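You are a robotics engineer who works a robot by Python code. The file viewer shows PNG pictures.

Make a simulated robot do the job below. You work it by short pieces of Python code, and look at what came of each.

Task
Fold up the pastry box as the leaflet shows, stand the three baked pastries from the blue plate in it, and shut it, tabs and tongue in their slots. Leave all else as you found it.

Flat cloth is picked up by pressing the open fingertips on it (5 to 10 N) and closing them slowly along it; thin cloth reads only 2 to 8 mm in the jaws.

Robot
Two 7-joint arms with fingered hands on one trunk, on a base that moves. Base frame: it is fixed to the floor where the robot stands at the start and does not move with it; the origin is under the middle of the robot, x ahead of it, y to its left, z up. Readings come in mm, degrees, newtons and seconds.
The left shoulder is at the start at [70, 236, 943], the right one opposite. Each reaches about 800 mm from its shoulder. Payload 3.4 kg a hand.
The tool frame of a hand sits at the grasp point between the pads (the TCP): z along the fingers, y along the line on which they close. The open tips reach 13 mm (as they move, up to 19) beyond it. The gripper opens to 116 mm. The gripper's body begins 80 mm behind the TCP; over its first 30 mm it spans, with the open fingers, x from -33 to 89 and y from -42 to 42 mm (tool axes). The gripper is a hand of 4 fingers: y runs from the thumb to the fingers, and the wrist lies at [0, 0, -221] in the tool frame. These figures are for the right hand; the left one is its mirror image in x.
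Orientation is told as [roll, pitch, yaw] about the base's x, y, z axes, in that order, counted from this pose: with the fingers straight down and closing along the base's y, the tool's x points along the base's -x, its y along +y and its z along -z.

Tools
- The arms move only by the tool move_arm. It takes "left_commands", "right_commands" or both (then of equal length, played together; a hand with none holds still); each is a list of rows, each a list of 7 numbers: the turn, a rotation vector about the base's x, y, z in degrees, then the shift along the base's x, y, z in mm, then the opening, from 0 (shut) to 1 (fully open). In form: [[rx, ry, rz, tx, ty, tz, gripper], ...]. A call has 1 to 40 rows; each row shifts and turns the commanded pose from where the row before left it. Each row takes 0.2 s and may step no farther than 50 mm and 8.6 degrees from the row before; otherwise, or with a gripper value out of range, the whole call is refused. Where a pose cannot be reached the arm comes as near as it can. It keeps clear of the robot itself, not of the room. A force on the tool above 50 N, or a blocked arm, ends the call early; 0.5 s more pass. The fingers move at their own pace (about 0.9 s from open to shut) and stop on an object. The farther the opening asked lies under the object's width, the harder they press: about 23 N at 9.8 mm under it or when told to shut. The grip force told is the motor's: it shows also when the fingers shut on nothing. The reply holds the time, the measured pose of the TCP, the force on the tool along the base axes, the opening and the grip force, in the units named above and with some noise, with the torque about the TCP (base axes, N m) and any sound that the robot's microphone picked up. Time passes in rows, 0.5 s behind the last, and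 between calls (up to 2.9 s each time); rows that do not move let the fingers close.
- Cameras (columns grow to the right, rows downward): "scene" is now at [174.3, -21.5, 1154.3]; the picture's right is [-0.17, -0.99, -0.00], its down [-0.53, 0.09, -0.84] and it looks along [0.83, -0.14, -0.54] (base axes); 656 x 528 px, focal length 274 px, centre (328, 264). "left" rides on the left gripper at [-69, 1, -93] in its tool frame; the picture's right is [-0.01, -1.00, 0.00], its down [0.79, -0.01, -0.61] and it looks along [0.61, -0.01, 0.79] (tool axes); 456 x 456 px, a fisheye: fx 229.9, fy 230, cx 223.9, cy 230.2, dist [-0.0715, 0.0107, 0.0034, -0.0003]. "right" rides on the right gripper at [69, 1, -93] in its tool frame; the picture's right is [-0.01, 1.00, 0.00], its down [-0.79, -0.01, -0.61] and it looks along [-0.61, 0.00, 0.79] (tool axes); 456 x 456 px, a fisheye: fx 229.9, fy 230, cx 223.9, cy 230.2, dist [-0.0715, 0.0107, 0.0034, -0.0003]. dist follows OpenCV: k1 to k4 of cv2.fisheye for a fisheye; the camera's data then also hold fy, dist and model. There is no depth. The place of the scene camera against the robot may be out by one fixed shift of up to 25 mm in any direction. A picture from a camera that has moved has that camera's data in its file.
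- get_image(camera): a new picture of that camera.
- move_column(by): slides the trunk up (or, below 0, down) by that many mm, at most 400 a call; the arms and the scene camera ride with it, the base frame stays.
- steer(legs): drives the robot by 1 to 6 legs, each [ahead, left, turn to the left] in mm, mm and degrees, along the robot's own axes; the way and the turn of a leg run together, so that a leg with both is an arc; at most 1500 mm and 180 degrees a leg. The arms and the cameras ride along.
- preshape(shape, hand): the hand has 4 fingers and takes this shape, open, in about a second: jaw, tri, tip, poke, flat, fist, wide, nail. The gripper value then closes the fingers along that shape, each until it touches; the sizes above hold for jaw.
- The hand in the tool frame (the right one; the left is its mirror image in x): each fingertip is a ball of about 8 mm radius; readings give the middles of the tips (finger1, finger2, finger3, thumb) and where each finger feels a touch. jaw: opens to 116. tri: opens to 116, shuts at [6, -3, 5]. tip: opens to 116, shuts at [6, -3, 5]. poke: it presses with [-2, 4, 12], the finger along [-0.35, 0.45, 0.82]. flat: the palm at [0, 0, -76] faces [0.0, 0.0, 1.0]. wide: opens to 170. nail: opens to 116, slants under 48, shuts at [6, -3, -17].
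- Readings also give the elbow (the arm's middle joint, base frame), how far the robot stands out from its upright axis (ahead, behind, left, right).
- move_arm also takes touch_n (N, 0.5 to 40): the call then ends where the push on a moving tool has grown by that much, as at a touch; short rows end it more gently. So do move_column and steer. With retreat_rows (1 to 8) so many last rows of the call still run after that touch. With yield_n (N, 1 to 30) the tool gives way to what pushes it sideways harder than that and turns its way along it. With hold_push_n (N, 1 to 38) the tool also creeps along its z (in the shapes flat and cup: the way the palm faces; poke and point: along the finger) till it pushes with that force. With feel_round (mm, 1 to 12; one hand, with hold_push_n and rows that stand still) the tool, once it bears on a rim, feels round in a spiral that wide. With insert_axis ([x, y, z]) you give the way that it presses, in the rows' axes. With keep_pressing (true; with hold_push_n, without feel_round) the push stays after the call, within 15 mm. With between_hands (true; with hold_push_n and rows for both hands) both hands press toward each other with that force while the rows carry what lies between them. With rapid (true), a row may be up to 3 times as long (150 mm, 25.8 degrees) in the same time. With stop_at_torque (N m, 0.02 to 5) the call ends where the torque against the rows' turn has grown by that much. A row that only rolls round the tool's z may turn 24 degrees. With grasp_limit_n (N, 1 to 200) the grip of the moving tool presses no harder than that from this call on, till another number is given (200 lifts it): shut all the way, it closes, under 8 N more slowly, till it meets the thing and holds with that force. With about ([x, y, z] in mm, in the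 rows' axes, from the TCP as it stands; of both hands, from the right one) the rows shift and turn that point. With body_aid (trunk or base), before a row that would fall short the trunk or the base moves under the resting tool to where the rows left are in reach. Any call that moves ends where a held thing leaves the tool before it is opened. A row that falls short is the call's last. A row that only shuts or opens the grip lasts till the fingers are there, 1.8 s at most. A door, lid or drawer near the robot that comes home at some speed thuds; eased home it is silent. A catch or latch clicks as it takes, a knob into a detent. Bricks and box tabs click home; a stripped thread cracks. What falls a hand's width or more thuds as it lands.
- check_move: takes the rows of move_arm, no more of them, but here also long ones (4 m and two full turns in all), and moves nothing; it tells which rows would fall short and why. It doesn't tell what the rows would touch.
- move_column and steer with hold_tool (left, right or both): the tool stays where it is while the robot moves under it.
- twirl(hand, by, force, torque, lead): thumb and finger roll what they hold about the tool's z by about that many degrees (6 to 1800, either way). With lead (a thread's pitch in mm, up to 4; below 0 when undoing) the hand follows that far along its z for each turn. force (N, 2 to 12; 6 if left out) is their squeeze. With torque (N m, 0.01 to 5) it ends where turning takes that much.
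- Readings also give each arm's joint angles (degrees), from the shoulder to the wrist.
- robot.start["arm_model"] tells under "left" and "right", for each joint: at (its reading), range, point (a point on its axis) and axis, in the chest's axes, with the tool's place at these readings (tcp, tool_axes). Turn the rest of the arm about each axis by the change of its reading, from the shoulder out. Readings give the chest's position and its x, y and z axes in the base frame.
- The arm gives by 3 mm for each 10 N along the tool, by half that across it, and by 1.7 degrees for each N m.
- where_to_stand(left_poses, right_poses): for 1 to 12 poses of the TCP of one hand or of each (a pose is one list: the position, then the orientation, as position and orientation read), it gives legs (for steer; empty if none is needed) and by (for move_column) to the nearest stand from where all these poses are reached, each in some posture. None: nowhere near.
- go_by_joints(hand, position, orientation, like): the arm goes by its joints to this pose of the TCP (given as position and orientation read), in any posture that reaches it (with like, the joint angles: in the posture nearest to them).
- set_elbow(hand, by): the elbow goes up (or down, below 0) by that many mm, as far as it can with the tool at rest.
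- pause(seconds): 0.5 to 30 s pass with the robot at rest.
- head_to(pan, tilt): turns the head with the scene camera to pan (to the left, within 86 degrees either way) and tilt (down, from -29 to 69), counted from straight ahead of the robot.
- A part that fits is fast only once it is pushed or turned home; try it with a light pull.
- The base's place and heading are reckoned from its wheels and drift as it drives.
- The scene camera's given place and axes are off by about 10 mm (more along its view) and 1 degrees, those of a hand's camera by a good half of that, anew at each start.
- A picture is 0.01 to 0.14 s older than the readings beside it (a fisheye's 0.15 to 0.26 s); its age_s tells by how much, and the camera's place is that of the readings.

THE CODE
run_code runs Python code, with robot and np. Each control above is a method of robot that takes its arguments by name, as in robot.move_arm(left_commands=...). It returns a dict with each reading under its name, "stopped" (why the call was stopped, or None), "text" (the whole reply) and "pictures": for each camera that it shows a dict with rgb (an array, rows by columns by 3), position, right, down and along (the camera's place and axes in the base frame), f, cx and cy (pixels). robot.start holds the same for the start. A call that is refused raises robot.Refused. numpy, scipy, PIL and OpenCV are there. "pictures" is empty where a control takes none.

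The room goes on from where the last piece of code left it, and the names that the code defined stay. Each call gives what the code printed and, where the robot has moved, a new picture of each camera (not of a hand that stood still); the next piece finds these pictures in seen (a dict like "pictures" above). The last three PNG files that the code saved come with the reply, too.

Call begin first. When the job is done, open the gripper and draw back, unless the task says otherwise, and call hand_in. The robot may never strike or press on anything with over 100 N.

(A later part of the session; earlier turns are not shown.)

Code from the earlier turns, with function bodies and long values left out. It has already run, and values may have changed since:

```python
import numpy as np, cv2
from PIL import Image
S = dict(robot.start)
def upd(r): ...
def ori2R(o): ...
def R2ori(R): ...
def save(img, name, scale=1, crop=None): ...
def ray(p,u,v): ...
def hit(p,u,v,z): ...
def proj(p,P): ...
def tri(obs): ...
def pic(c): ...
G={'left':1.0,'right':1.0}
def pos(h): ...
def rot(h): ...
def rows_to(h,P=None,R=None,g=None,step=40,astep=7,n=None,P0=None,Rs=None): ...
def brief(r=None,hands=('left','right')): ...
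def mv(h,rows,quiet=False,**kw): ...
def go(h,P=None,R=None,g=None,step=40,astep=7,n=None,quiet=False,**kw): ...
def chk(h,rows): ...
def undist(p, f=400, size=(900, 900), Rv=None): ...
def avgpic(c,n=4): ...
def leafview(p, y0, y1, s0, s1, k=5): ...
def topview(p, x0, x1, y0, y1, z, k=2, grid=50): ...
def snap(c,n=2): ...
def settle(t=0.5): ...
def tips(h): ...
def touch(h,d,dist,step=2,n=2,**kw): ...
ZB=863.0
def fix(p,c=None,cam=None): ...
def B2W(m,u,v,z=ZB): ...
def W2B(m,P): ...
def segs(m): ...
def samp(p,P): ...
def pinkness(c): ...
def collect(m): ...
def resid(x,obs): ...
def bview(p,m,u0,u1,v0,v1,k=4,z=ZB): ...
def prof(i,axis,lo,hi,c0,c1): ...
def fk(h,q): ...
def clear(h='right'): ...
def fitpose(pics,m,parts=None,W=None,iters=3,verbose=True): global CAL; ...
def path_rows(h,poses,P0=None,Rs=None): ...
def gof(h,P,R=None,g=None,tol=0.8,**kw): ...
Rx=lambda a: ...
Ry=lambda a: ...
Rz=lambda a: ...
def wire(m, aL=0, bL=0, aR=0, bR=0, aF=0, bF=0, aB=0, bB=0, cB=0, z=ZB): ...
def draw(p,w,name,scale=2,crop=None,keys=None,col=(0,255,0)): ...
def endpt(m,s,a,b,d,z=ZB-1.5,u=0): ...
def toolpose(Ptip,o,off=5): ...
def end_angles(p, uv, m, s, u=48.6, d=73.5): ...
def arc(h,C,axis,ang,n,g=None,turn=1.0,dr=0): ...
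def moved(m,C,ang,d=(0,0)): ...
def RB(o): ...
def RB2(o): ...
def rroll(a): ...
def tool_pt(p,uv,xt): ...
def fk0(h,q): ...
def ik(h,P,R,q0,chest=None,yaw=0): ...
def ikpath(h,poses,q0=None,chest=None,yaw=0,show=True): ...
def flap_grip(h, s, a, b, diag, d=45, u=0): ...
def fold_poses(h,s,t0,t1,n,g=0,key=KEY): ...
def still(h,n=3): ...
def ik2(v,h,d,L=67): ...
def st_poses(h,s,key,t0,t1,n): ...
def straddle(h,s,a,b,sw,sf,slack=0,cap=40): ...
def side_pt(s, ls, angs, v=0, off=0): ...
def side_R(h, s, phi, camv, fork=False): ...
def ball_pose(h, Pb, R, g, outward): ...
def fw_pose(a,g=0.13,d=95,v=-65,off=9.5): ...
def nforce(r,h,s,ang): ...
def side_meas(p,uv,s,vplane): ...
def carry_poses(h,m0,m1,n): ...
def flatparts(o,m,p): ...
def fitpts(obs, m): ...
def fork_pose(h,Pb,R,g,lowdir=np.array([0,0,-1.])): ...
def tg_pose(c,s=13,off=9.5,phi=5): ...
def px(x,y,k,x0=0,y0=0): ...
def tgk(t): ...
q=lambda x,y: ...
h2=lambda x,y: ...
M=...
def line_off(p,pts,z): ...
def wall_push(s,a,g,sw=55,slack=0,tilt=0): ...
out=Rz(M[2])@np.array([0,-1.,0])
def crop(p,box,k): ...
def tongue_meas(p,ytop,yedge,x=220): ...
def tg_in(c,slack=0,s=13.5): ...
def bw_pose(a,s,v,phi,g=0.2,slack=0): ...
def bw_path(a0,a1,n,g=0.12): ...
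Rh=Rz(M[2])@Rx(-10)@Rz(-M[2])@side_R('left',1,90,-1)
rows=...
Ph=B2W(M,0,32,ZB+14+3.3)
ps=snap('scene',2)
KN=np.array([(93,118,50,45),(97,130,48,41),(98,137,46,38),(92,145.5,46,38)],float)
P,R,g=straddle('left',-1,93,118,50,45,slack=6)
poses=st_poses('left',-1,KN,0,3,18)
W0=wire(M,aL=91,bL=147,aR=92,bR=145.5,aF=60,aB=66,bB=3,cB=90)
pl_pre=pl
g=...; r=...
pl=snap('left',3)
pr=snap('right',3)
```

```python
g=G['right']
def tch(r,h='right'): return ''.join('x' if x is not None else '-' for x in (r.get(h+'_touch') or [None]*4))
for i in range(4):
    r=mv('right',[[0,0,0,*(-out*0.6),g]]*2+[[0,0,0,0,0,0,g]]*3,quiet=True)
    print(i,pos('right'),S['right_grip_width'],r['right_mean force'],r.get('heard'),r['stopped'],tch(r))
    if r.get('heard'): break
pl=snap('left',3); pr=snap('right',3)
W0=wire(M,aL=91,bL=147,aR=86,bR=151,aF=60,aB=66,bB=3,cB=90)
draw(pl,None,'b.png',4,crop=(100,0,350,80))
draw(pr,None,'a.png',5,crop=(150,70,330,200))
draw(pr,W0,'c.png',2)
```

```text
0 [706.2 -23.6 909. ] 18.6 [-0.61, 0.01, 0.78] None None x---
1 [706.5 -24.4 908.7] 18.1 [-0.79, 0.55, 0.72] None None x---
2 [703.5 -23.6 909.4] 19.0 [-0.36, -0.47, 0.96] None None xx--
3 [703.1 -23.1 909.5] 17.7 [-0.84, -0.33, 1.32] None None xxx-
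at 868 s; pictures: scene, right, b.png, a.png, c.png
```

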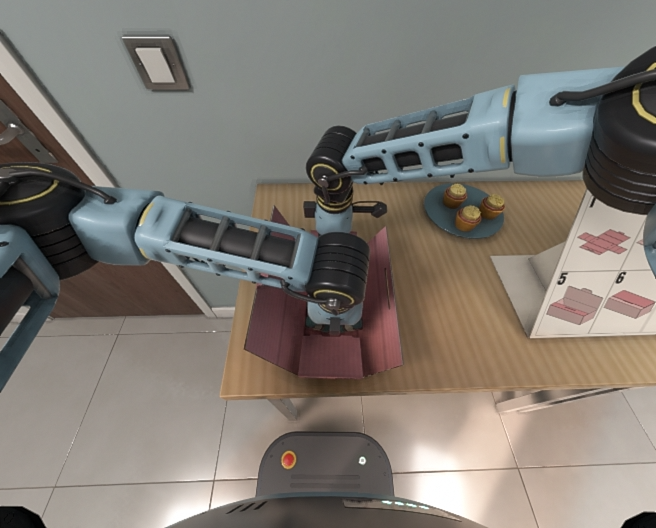

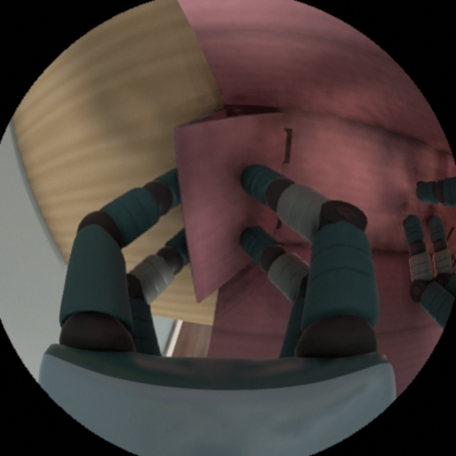

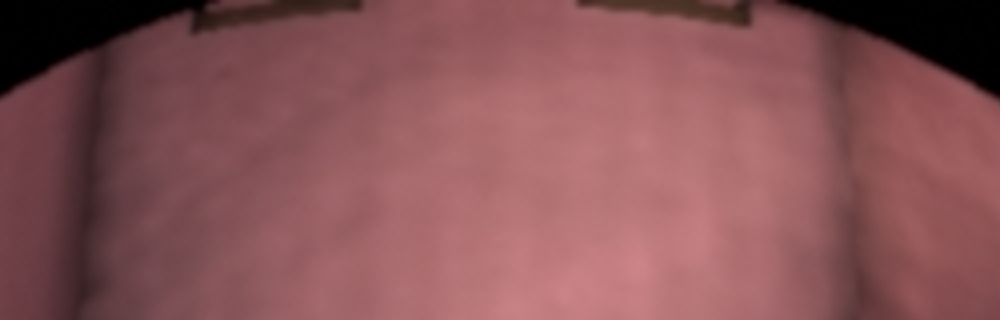

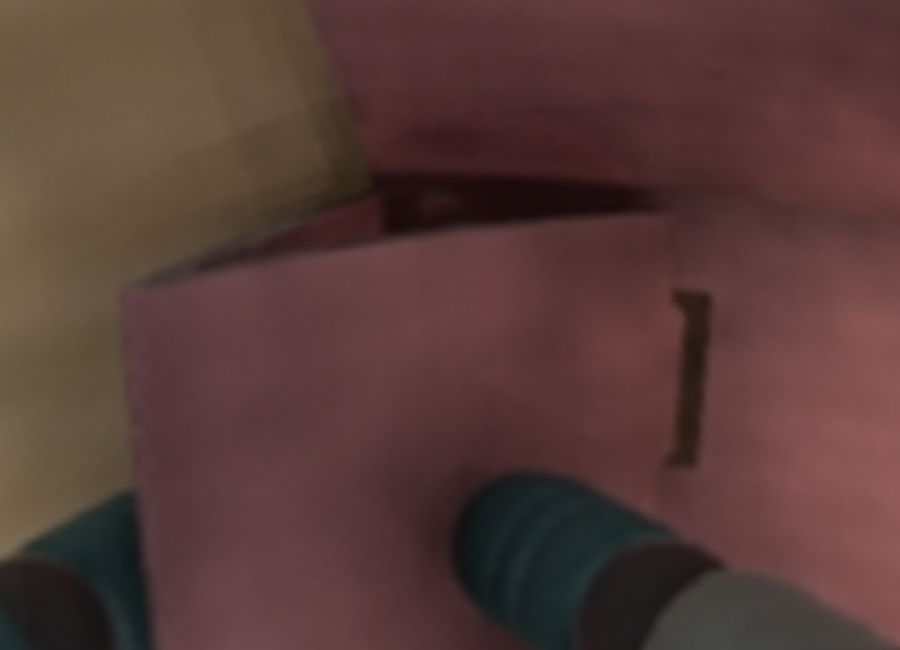

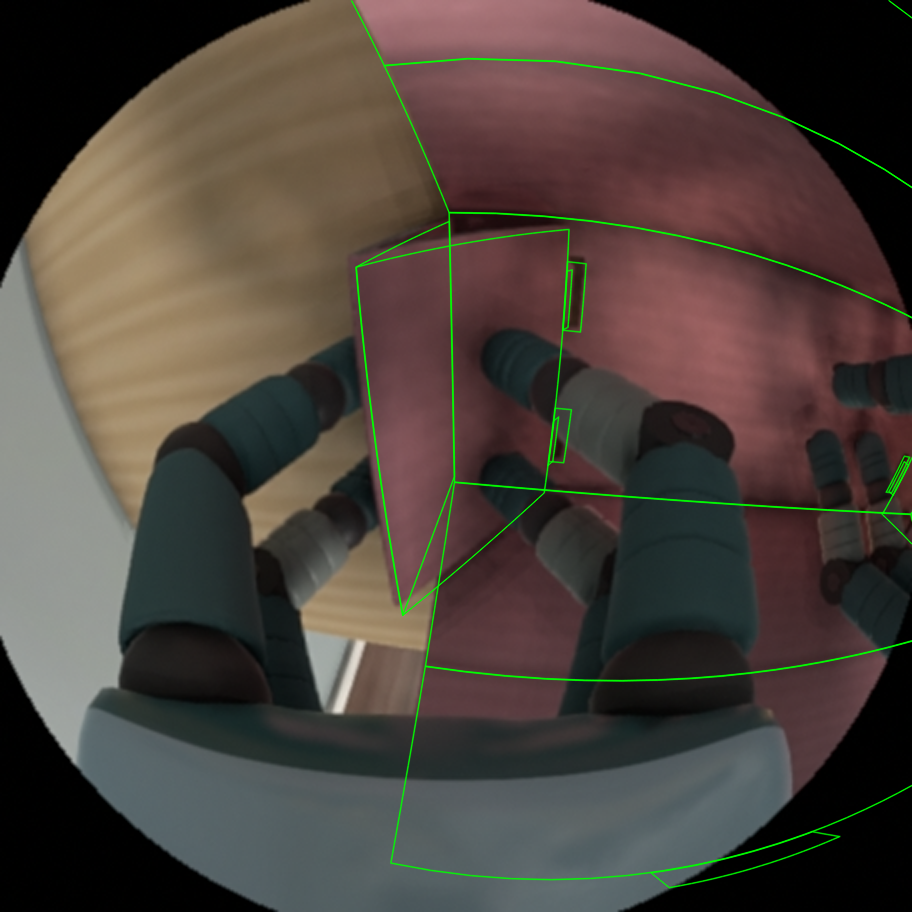

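```python
ims=[]
for i in range(9):
    r=mv('right',[[0,0,0,*(-out*0.5),g]]*2+[[0,0,0,0,0,0,g]]*3,quiet=True)
    print(i,pos('right'),S['right_grip_width'],r['right_mean force'],r.get('heard'),r['stopped'],tch(r),S['right_gripper_force'])
    p=snap('right',2); ims.append(crop(p,(165,95,305,175),3))
    if r['right_mean force'][0]>3.0: break
while len(ims)%3: ims.append(ims[-1]*0)
Image.fromarray(np.vstack([np.hstack(ims[i:i+3]) for i in range(0,len(ims),3)])).save('a.png')
pl=snap('left',3)
draw(pl,None,'b.png',4,crop=(100,0,350,80))
```

```text
0 [700.9 -22.6 908.3] 18.8 [-0.61, -1.16, 1.89] None None xxx- 0.0
1 [700.4 -22.2 907.7] 18.8 [-0.62, -0.5, 1.37] None None xxx- 0.1
2 [699.9 -23.5 908.8] 18.1 [-0.02, 0.75, 0.38] click, click None xxx- 0.0
3 [699.7 -22.9 908.3] 19.0 [1.79, 0.78, 0.09] None None --xx 0.2
4 [698.5 -23.2 907.3] 19.2 [4.38, -0.01, 0.57] None None --xx 0.1
at 875 s; pictures: scene, right, a.png, b.png
```

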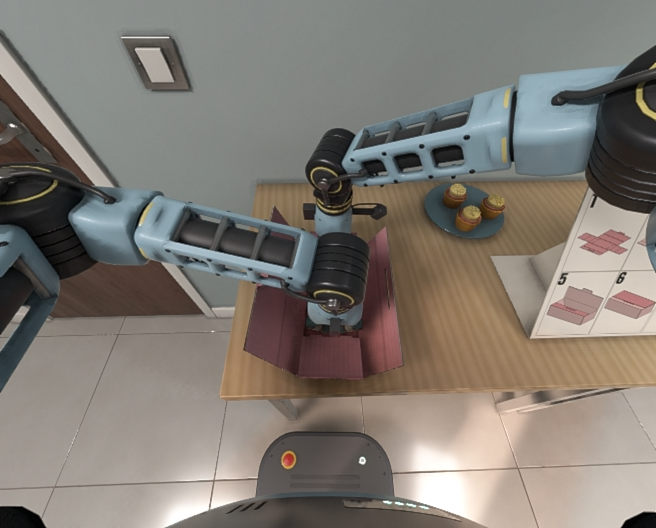

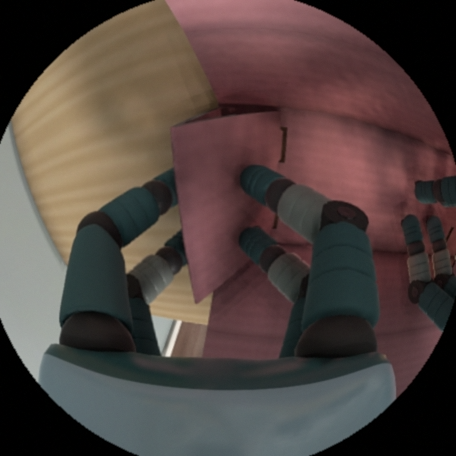

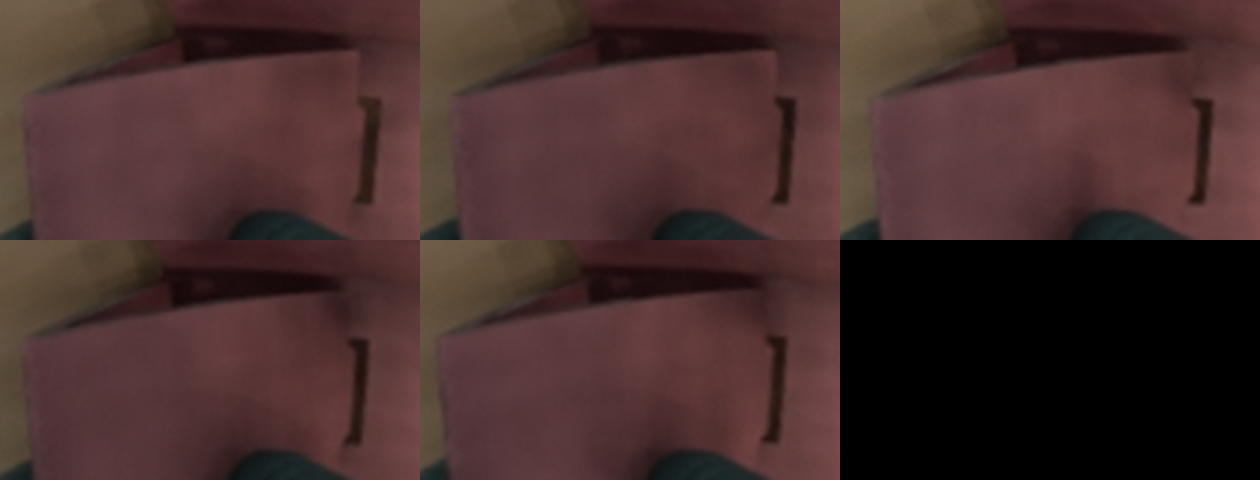

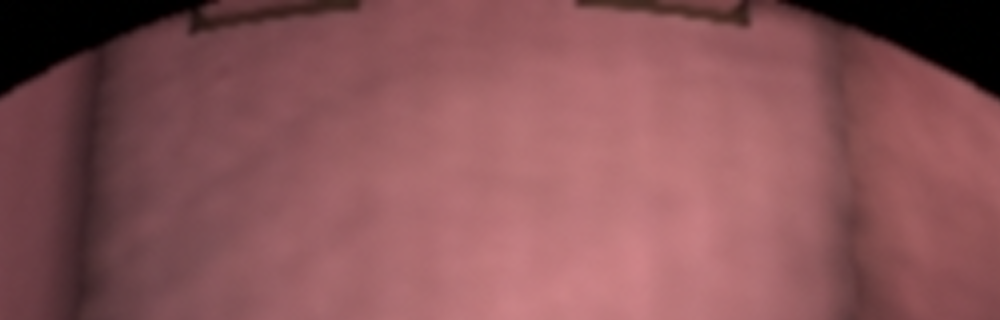

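```python
ims=[crop(snap('right',2),(165,95,305,175),3)]
r=mv('right',[[0,0,0,0,0,0,0.22]]*2+[[0,0,0,0,0,0,0.28]]*4,quiet=True); print(r['right_mean force'],tch(r),r.get('heard'))
ims.append(crop(snap('right',2),(165,95,305,175),3))
for t in (3,10,20,30):
    r=settle(t); print(r.get('heard'),pos('right'))
    ims.append(crop(snap('right',2),(165,95,305,175),3))
Image.fromarray(np.vstack([np.hstack(ims[i:i+3]) for i in range(0,len(ims),3)])).save('a.png')
pl=snap('left',3)
draw(pl,None,'b.png',4,crop=(100,0,350,80))
```

```text
[0.79, -0.06, -0.06] ---- None
None [697.8 -22.1 907.4]
None [697.7 -22.  907.4]
None [697.5 -22.  907.6]
None [697.6 -21.9 907.5]
at 940 s; pictures: scene, right, a.png, b.png
```

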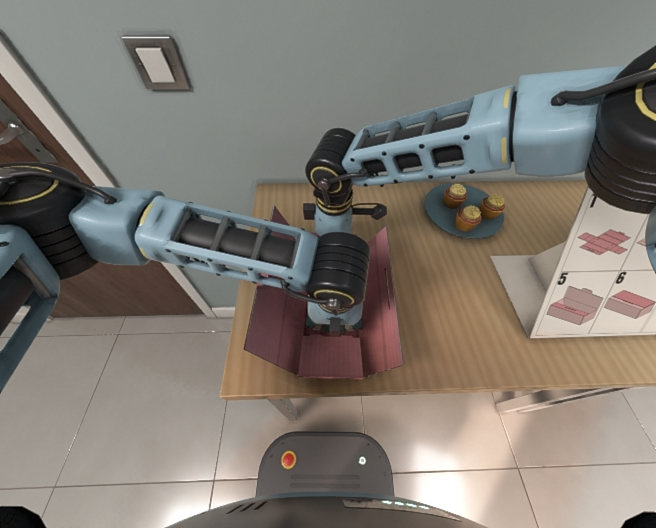

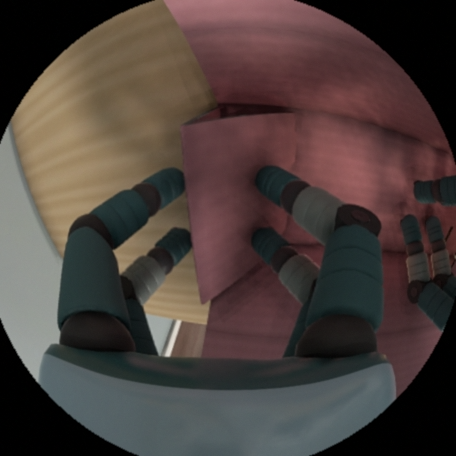

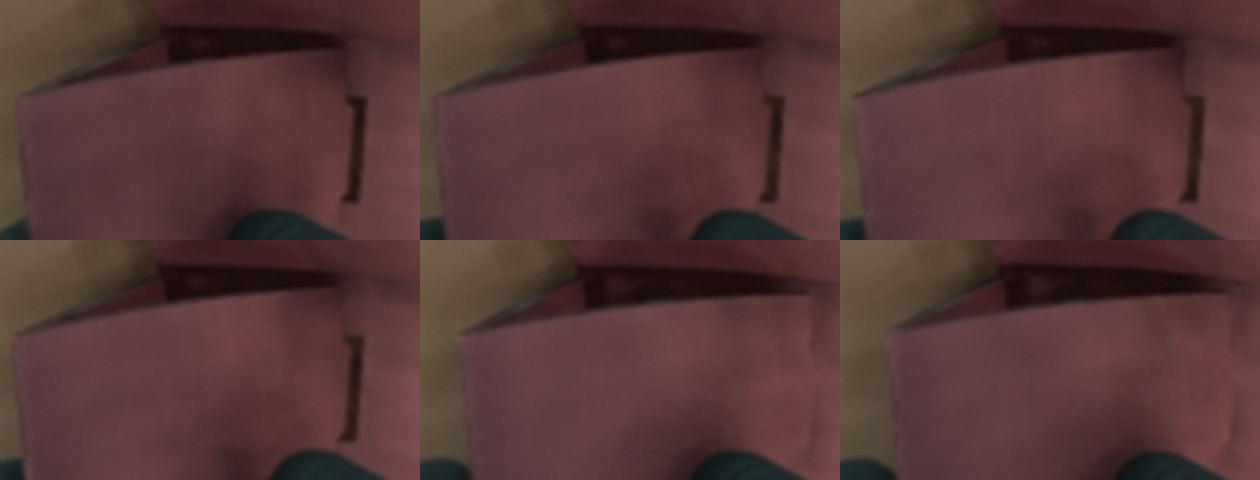

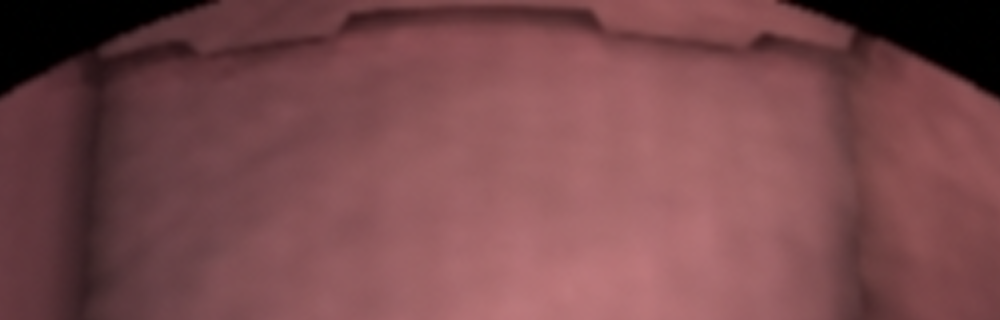

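```python
r=mv('right',[[0,0,0,*(out*0.6),0.28]]*2,quiet=True)
r=mv('right',[[0,0,0,0,0,0,x] for x in (0.24,0.2,0.165,0.165,0.165,0.165,0.165)],quiet=True); print(pos('right'),S['right_grip_width'],r['right_mean force'],tch(r),r.get('heard'))
g=0.165
if not r.get('heard'):
    for i in range(4):
        r=mv('right',[[0,0,0,*(out*0.4),g]]*2+[[0,0,0,0,0,0,g]]*3,quiet=True)
        print(i,pos('right'),S['right_grip_width'],r['right_mean force'],r.get('heard'),tch(r))
        if r.get('heard'): break
pr=snap('right',3)
draw(pr,None,'a.png',5,crop=(150,70,330,200))
```

```text
[698.2 -22.7 907.8] 21.8 [-0.33, 0.08, 0.55] xxxx click, click
at 943 s; pictures: scene, right, a.png
```

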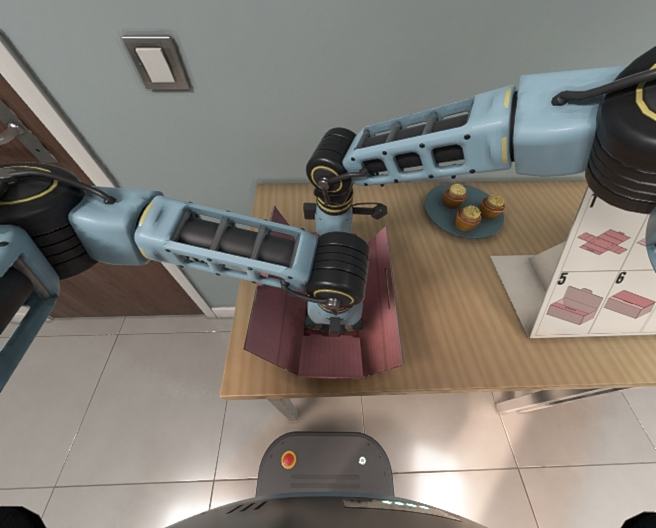

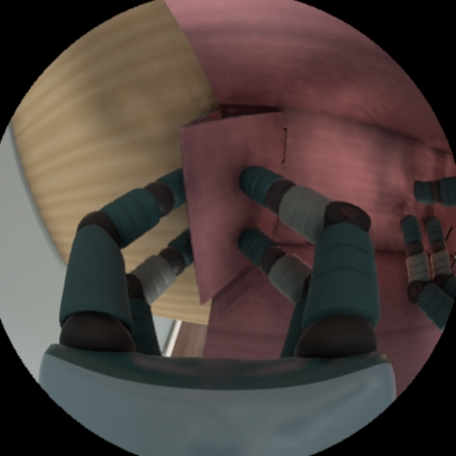

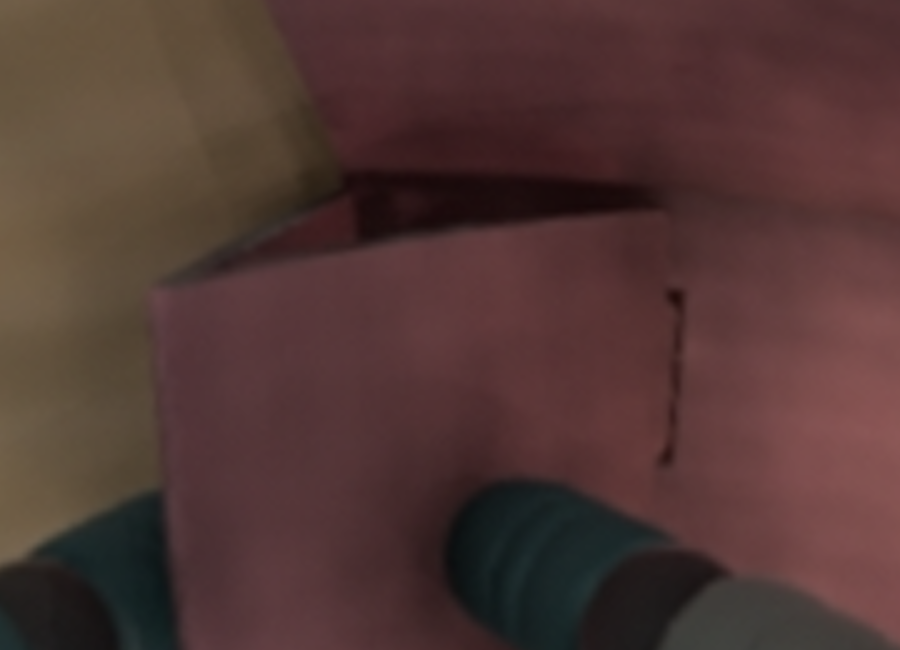

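```python
def ridge(p,row=150,x0=160,x1=200):
    im=p['rgb'].astype(float); c=(im[row-12:row+12,x0:x1,1]-0.75*im[row-12:row+12,x0:x1,0]).mean(0)
    a=c[:4].mean(); b=c[-6:].mean(); t=np.clip((c-b)/(a-b),0,1); return round(x0+t.sum(),2)
def fedge(p):
    im=p['rgb'].astype(float); x0,x1=185,225; c=(im[60:76,x0:x1,1]-0.75*im[60:76,x0:x1,0]).mean(0)
    a=c[:4].mean(); b=c[-6:].mean(); t=np.clip((c-b)/(a-b),0,1); return round(x0+t.sum(),2)
ims=[]
def watch():
    p=snap('right',2); ims.append(crop(p,(165,95,305,175),3)); print('   ridge',ridge(p),'edge',fedge(p))
watch()
r=mv('left',[[0,0,0,0,0,3,0.1]]*3,quiet=True); print(r.get('heard'),tch(r,'left')); watch()
r=mv('right',[[0,0,0,0,0,0,0.22]]*2+[[0,0,0,0,0,0,0.28]]*4,quiet=True); print(r['right_mean force'],tch(r),r.get('heard')); watch()
for t in (5,10,15,20,25,25):
    r=settle(t); print(t,r.get('heard'),tch(r)); watch()
Image.fromarray(np.vstack([np.hstack(ims[i:i+3]) for i in range(0,len(ims),3)])).save('a.png')
```

```text
ridge 180.51 edge 202.33
None ----
   ridge 180.82 edge 202.31
[-0.22, 0.18, 0.45] ---- None
   ridge 180.73 edge 202.07
5 None ----
   ridge 179.1 edge 200.72
10 None ----
   ridge 179.2 edge 200.83
15 None ----
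   ridge 179.22 edge 200.68
20 None ----
   ridge 179.23 edge 200.69
25 None ----
   ridge 179.08 edge 200.56
25 None ----
   ridge 179.03 edge 200.77
at 1047 s; pictures: scene, right, left, a.png
```

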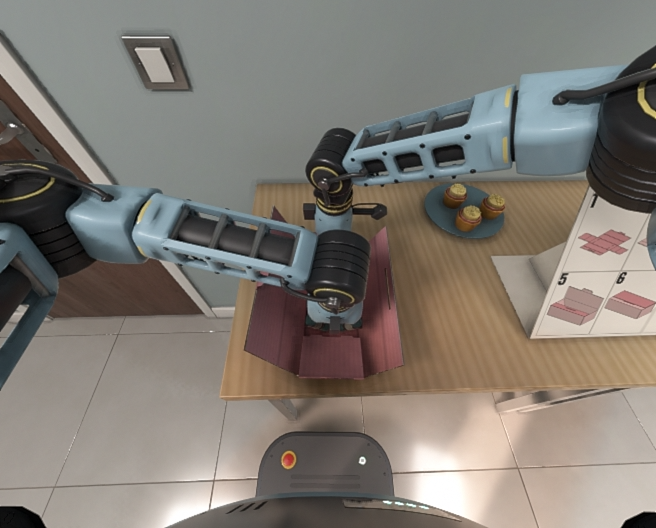

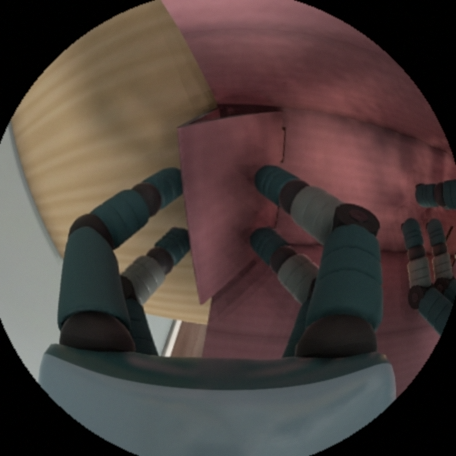

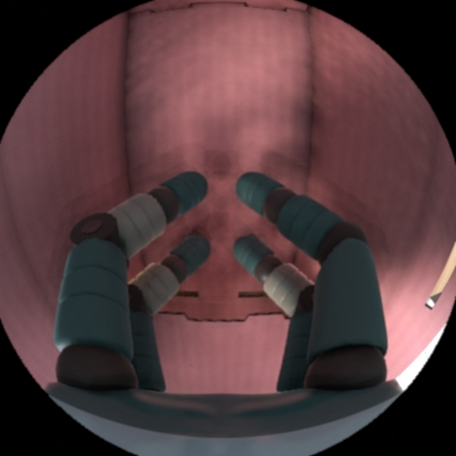

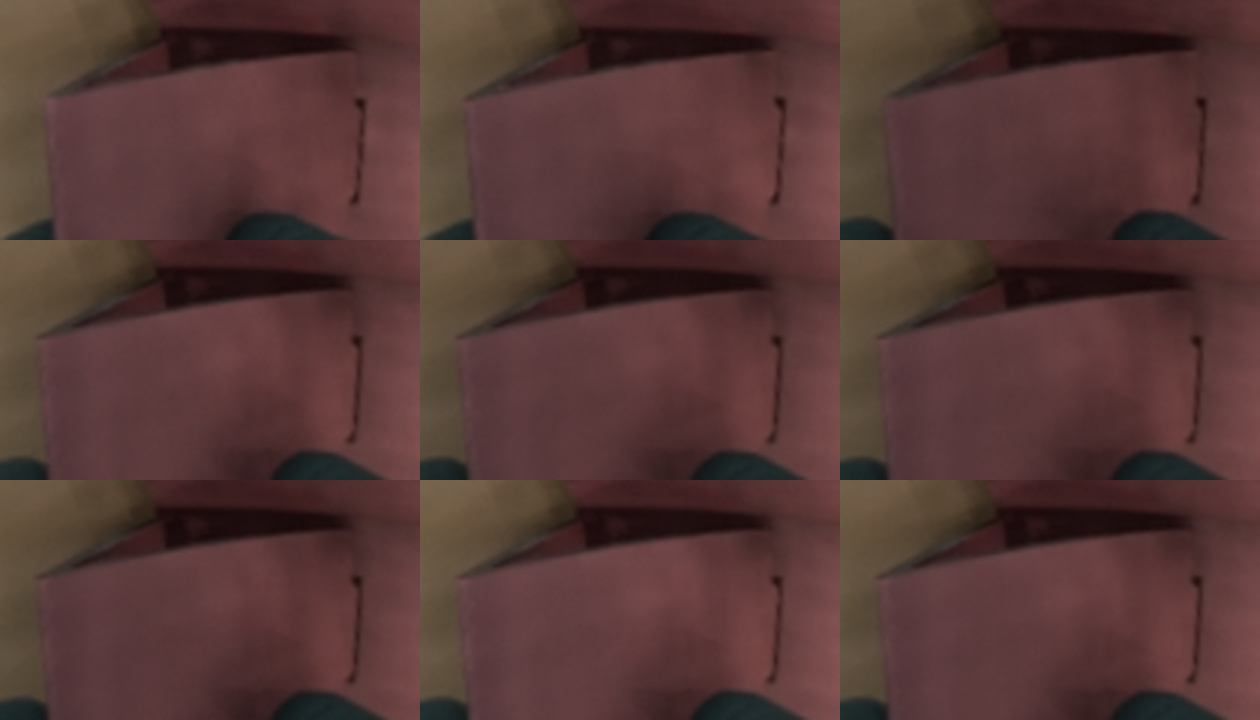

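```python
r=go('left',pos('left')+[0,0,60],step=12,quiet=True)
r=go('left',B2W(M,0,45,ZB+150),step=20,quiet=True)
P,R,g=straddle('left',1,80,115,50,45,slack=8)
print(P,R2ori(R),g)
rows=path_rows('left',[(np.array([P[0]+10,P[1],ZB+150]),RB([0,0,0]),0.7)])
chk('left',rows)
r=mv('left',rows); settle()
pl=snap('left',3); ps=snap('scene',2)
W0=wire(M,aL=80,bL=115,aR=91,bR=149,aF=60,aB=66,bB=3,cB=90)
draw(pl,W0,'a.png',2)
draw(ps,W0,'b.png',3,crop=(180,130,430,420))
```

```text
[441.2 -18.7 924.9] [-21.9   0.   88.8] 0.44071156884868745
every row is in reach
left fingertips at the last pose, as now bent (base frame): [[437.0, 1.0, 1009.0], [438.0, -37.0, 1009.0], [465.0, -38.0, 1009.0], [465.0, -1.0, 1009.0]]
L p [ 450.9  -17.5 1014.4] o [-0.1  0.  89.1] F [ 0.1 -0.4  0.4] w 81.2 gf 0.1
at 1053 s; pictures: scene, left, a.png, b.png
```

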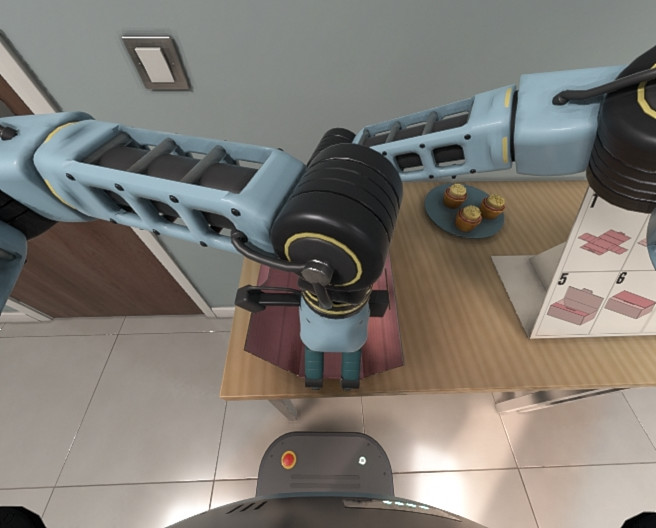

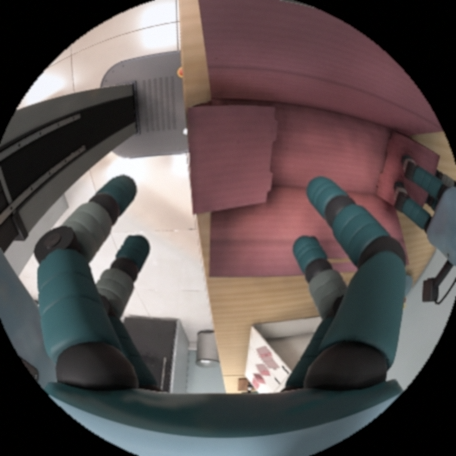

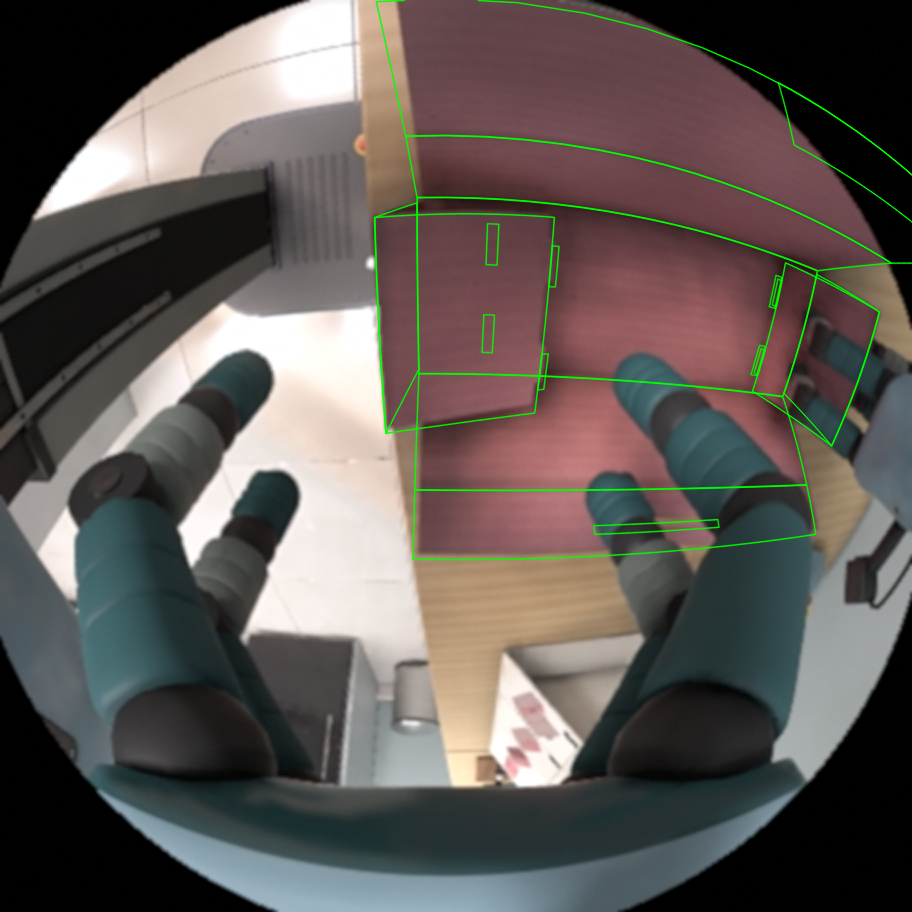

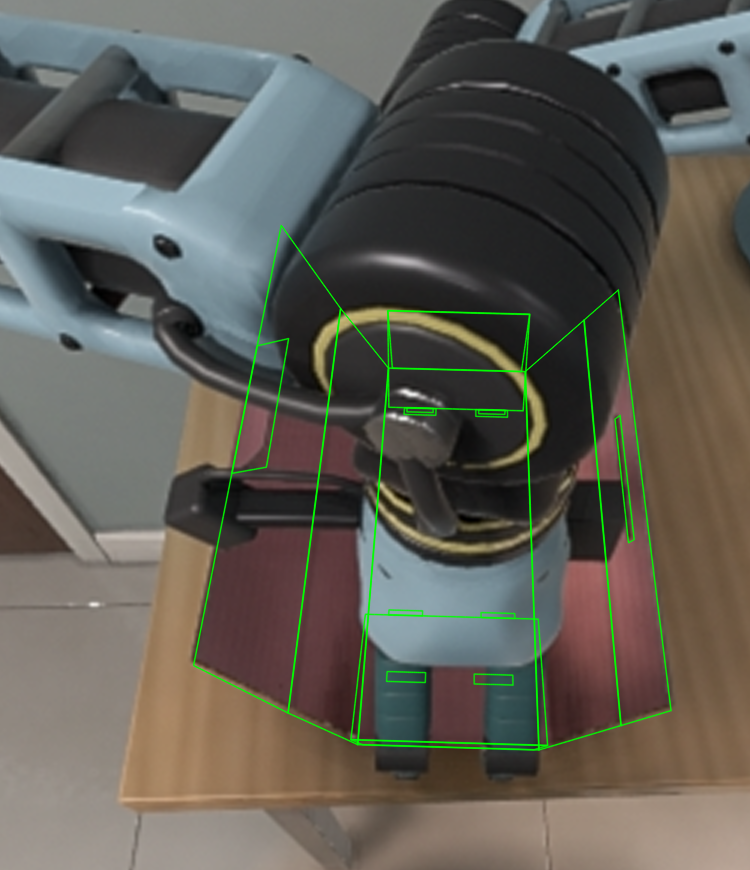

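```python
print(straddle('left',-1,91,149,46,38)[0], straddle('left',1,91,149,46,38)[0], straddle('left',1,91,149,46,38)[2]*116)
r=mv('right',[[0,0,0,0,0,0,0.225]]*4,quiet=True); print(S['right_grip_width'],tch(r))
M[0]+=1.2
KN=np.array([(81,117,52,45),(89,129,48,41),(93,138,46,38),(92,145,46,38)],float)
P,R,g=straddle('left',1,81,117,52,45,slack=7)
r=go('left',P+[0,0,35],R,g,quiet=True)
r=gof('left',P,R,g,step=10)
poses=st_poses('left',1,KN,0,3,18)
for p in poses[2::3]: print(p[0],R2ori(p[1]),round(p[2]*116,1))
r=mv('left',path_rows('left',poses)+[[0,0,0,0,0,0,poses[-1][2]]]*3,touch_n=6,grasp_limit_n=5)
print(r.get('heard'), poses[-1][2]*116)
pl=snap('left',2); pr=snap('right',2)
W0=wire(M,aL=92,bL=145,aR=91,bR=149,aF=60,aB=66,bB=3,cB=90)
draw(pl,W0,'b.png',2)
draw(pr,None,'c.png',2)
```

```text
[694.9 -24.  908.9] [448.6 -18.9 908.9] 21.80922331694122
24.7 ----
L p [444.7 -18.6 924.5] o [-17.6   0.   89. ] F [-0.9  0.   0.3] w 48.9 gf 0.0
[449.8 -18.9 918.4] [-6.7  0.  88.8] 34.8
[452.2 -19.  915. ] [-1.7  0.  88.8] 31.3
[452.8 -19.  913.1] [ 1.4  0.  88.8] 28.7
[453.2 -19.  911.4] [ 4.2  0.  88.8] 26.0
[452.3 -19.  910.5] [ 6.5  0.  88.8] 24.7
[451.3 -18.9 909.7] [ 8.8 -0.  88.8] 23.4
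L p [450.9 -16.4 910. ] o [ 9.1 -0.1 88.5] F [-0.2  0.2  1. ] w 22.2 gf 0.0
  | left_mean force: [0.59, 0.15, 0.98]
  | left_touch: [-, -, [19.1, -15.0, 9.7], [-17.5, -14.6, 9.8]]
  | right_mean force: [-0.24, -0.35, -0.12]
None 23.356949404882158
at 1063 s; pictures: scene, right, left, b.png, c.png
```

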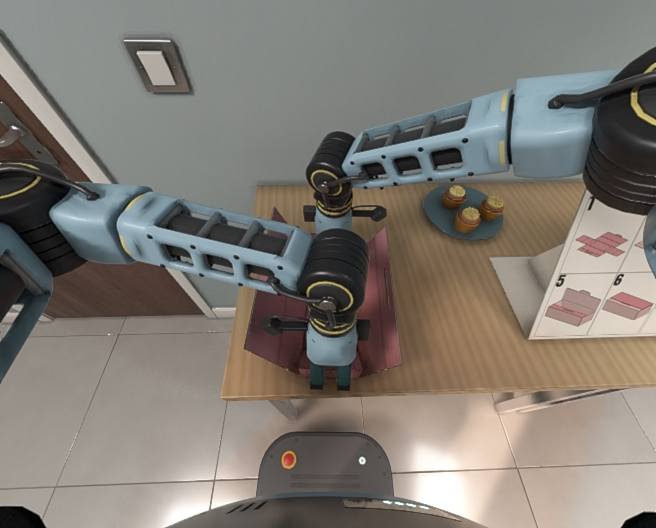

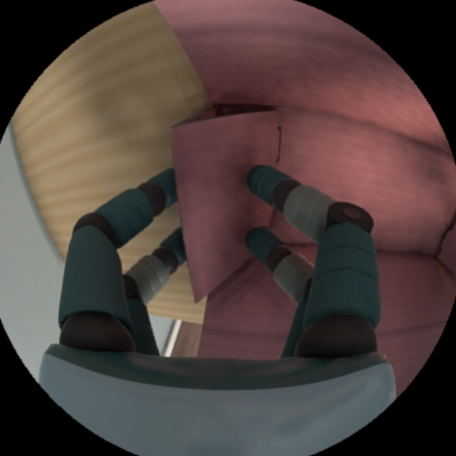

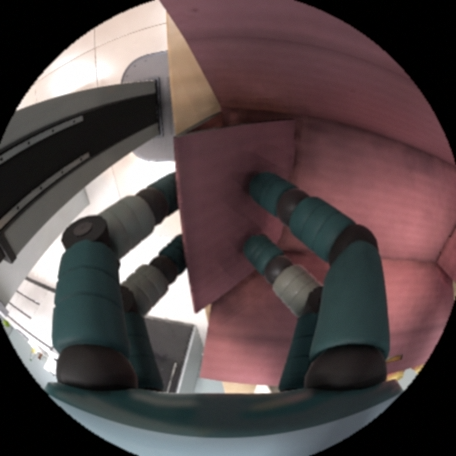

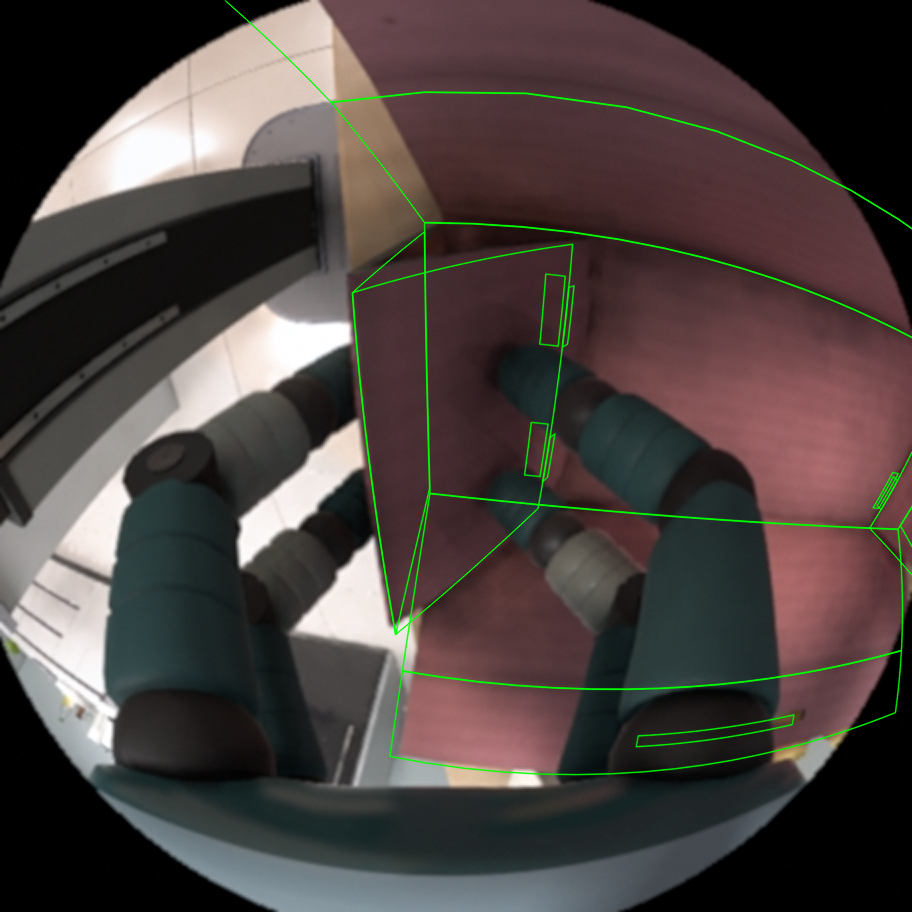

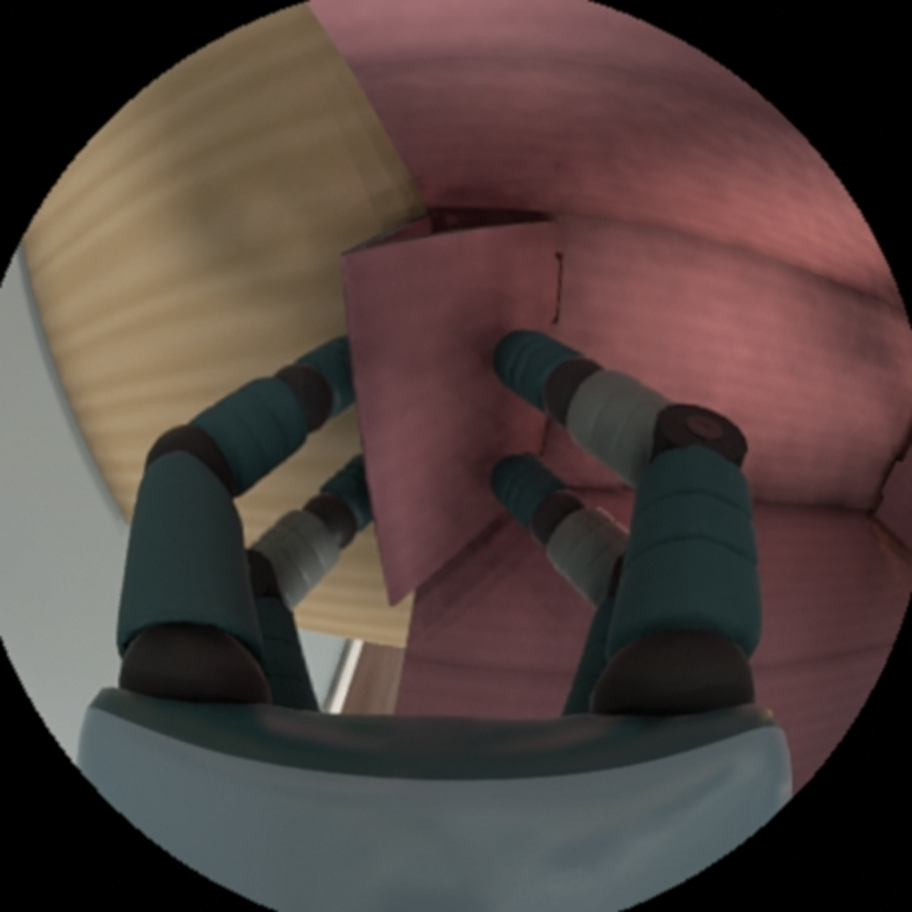

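```python
print('edge',fedge(pr),'ridge',ridge(pr))
r=mv('left',[[0,0,0,0.3,0,-0.6,x] for x in (0.19,0.175,0.16)]+[[0,0,0,0,0,0,0.16]]*5,quiet=True); print(pos('left'),S['left_grip_width'],r['left_mean force'],r['right_mean force'],tch(r,'left'),tch(r),r.get('heard'))
pl=snap('left',3); pr=snap('right',2)
print('edge',fedge(pr),'ridge',ridge(pr))
def bright(p,k=1.6):
    q=dict(p); q['rgb']=np.clip(p['rgb'].astype(float)*k,0,255).astype(np.uint8); return q
draw(bright(pl),None,'b.png',5,crop=(150,70,330,200))
```

```text
edge 196.16 ridge 173.47
[452.2 -16.7 907.9] 17.7 [-0.82, -0.42, 1.97] [0.3, -0.15, -0.18] xxxx ---- click, click
edge 195.37 ridge 172.91
at 1066 s; pictures: scene, left, b.png
```

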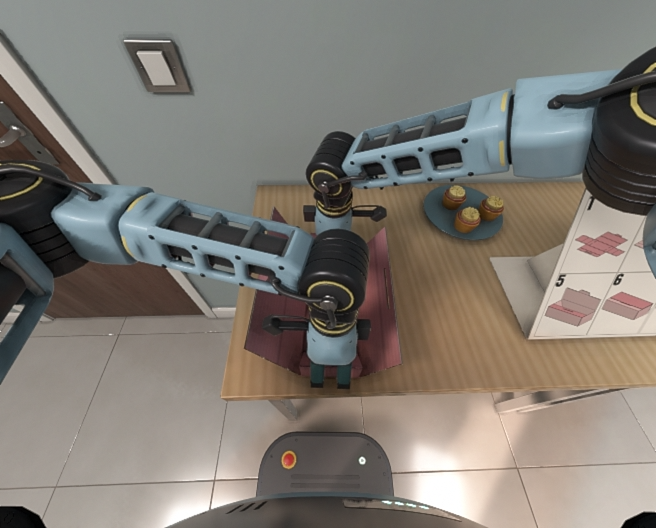

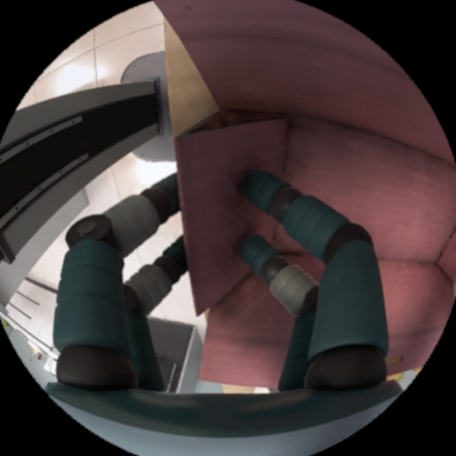

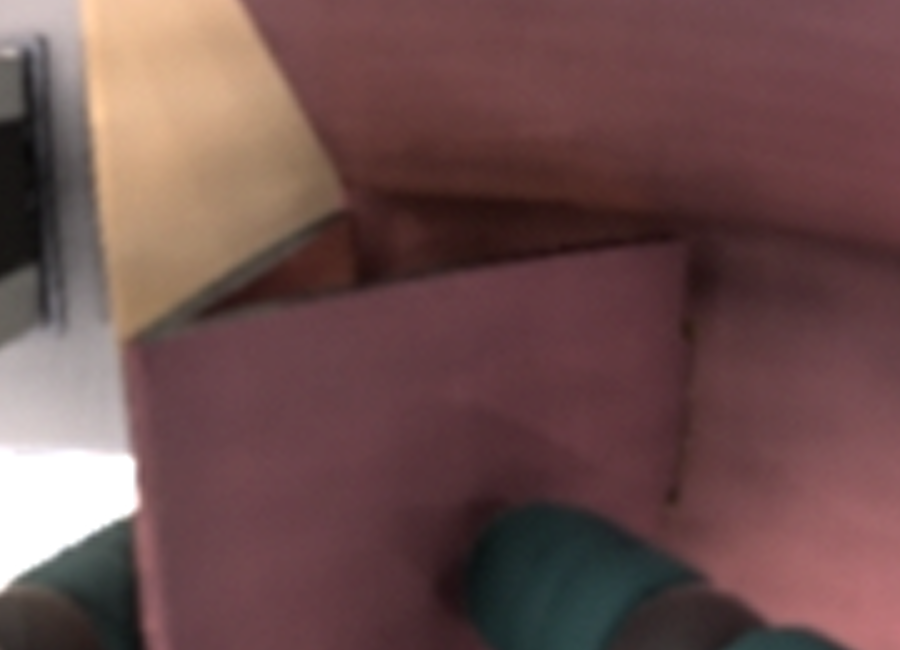

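```python
def mv2(L,Rr_,quiet=False,**kw):
    L=[[float(x) for x in r] for r in L]; Rr_=[[float(x) for x in r] for r in Rr_]
    n=max(len(L),len(Rr_))
    L+=[[0,0,0,0,0,0,L[-1][6] if L else G['left']]]*(n-len(L)); Rr_+=[[0,0,0,0,0,0,Rr_[-1][6] if Rr_ else G['right']]]*(n-len(Rr_))
    r=upd(robot.move_arm(left_commands=L,right_commands=Rr_,**kw)); G['left']=L[-1][6]; G['right']=Rr_[-1][6]
    if not quiet: brief(r)
    return r
r=mv2([[0,0,0,0,0,0,0.25]]*2+[[0,0,0,0,0,0,0.42]]*3,[[0,0,0,0,0,0,0.42]]*5,quiet=True); print(r.get('heard'))
r=mv2([[0,0,0,0,0,10,0.42]]*5+[[0,0,0,0,0,20,0.6]]*4,[[0,0,0,0,0,10,0.42]]*5+[[0,0,0,0,0,20,0.6]]*4); print(r.get('heard'))
settle()
pl=snap('left',3); pr=snap('right',3)
W0=wire(M,aL=90,bL=149,aR=91,bR=149,aF=60,aB=66,bB=3,cB=90)
draw(bright(pl,1.3),W0,'a.png',2)
draw(bright(pr,1.3),W0,'b.png',2)
```

```text
None
L p [ 450.9  -17.1 1037.6] o [ 9.1 -0.1 88.5] F [ 0.2  0.1 -0.1] w 68.2 gf 0.0
R p [ 697.   -24.6 1041.4] o [-9.3  0.3 88.8] F [ 0.6 -0.8 -0.1] w 70.5 gf 0.0
None
at 1071 s; pictures: scene, right, left, a.png, b.png
```

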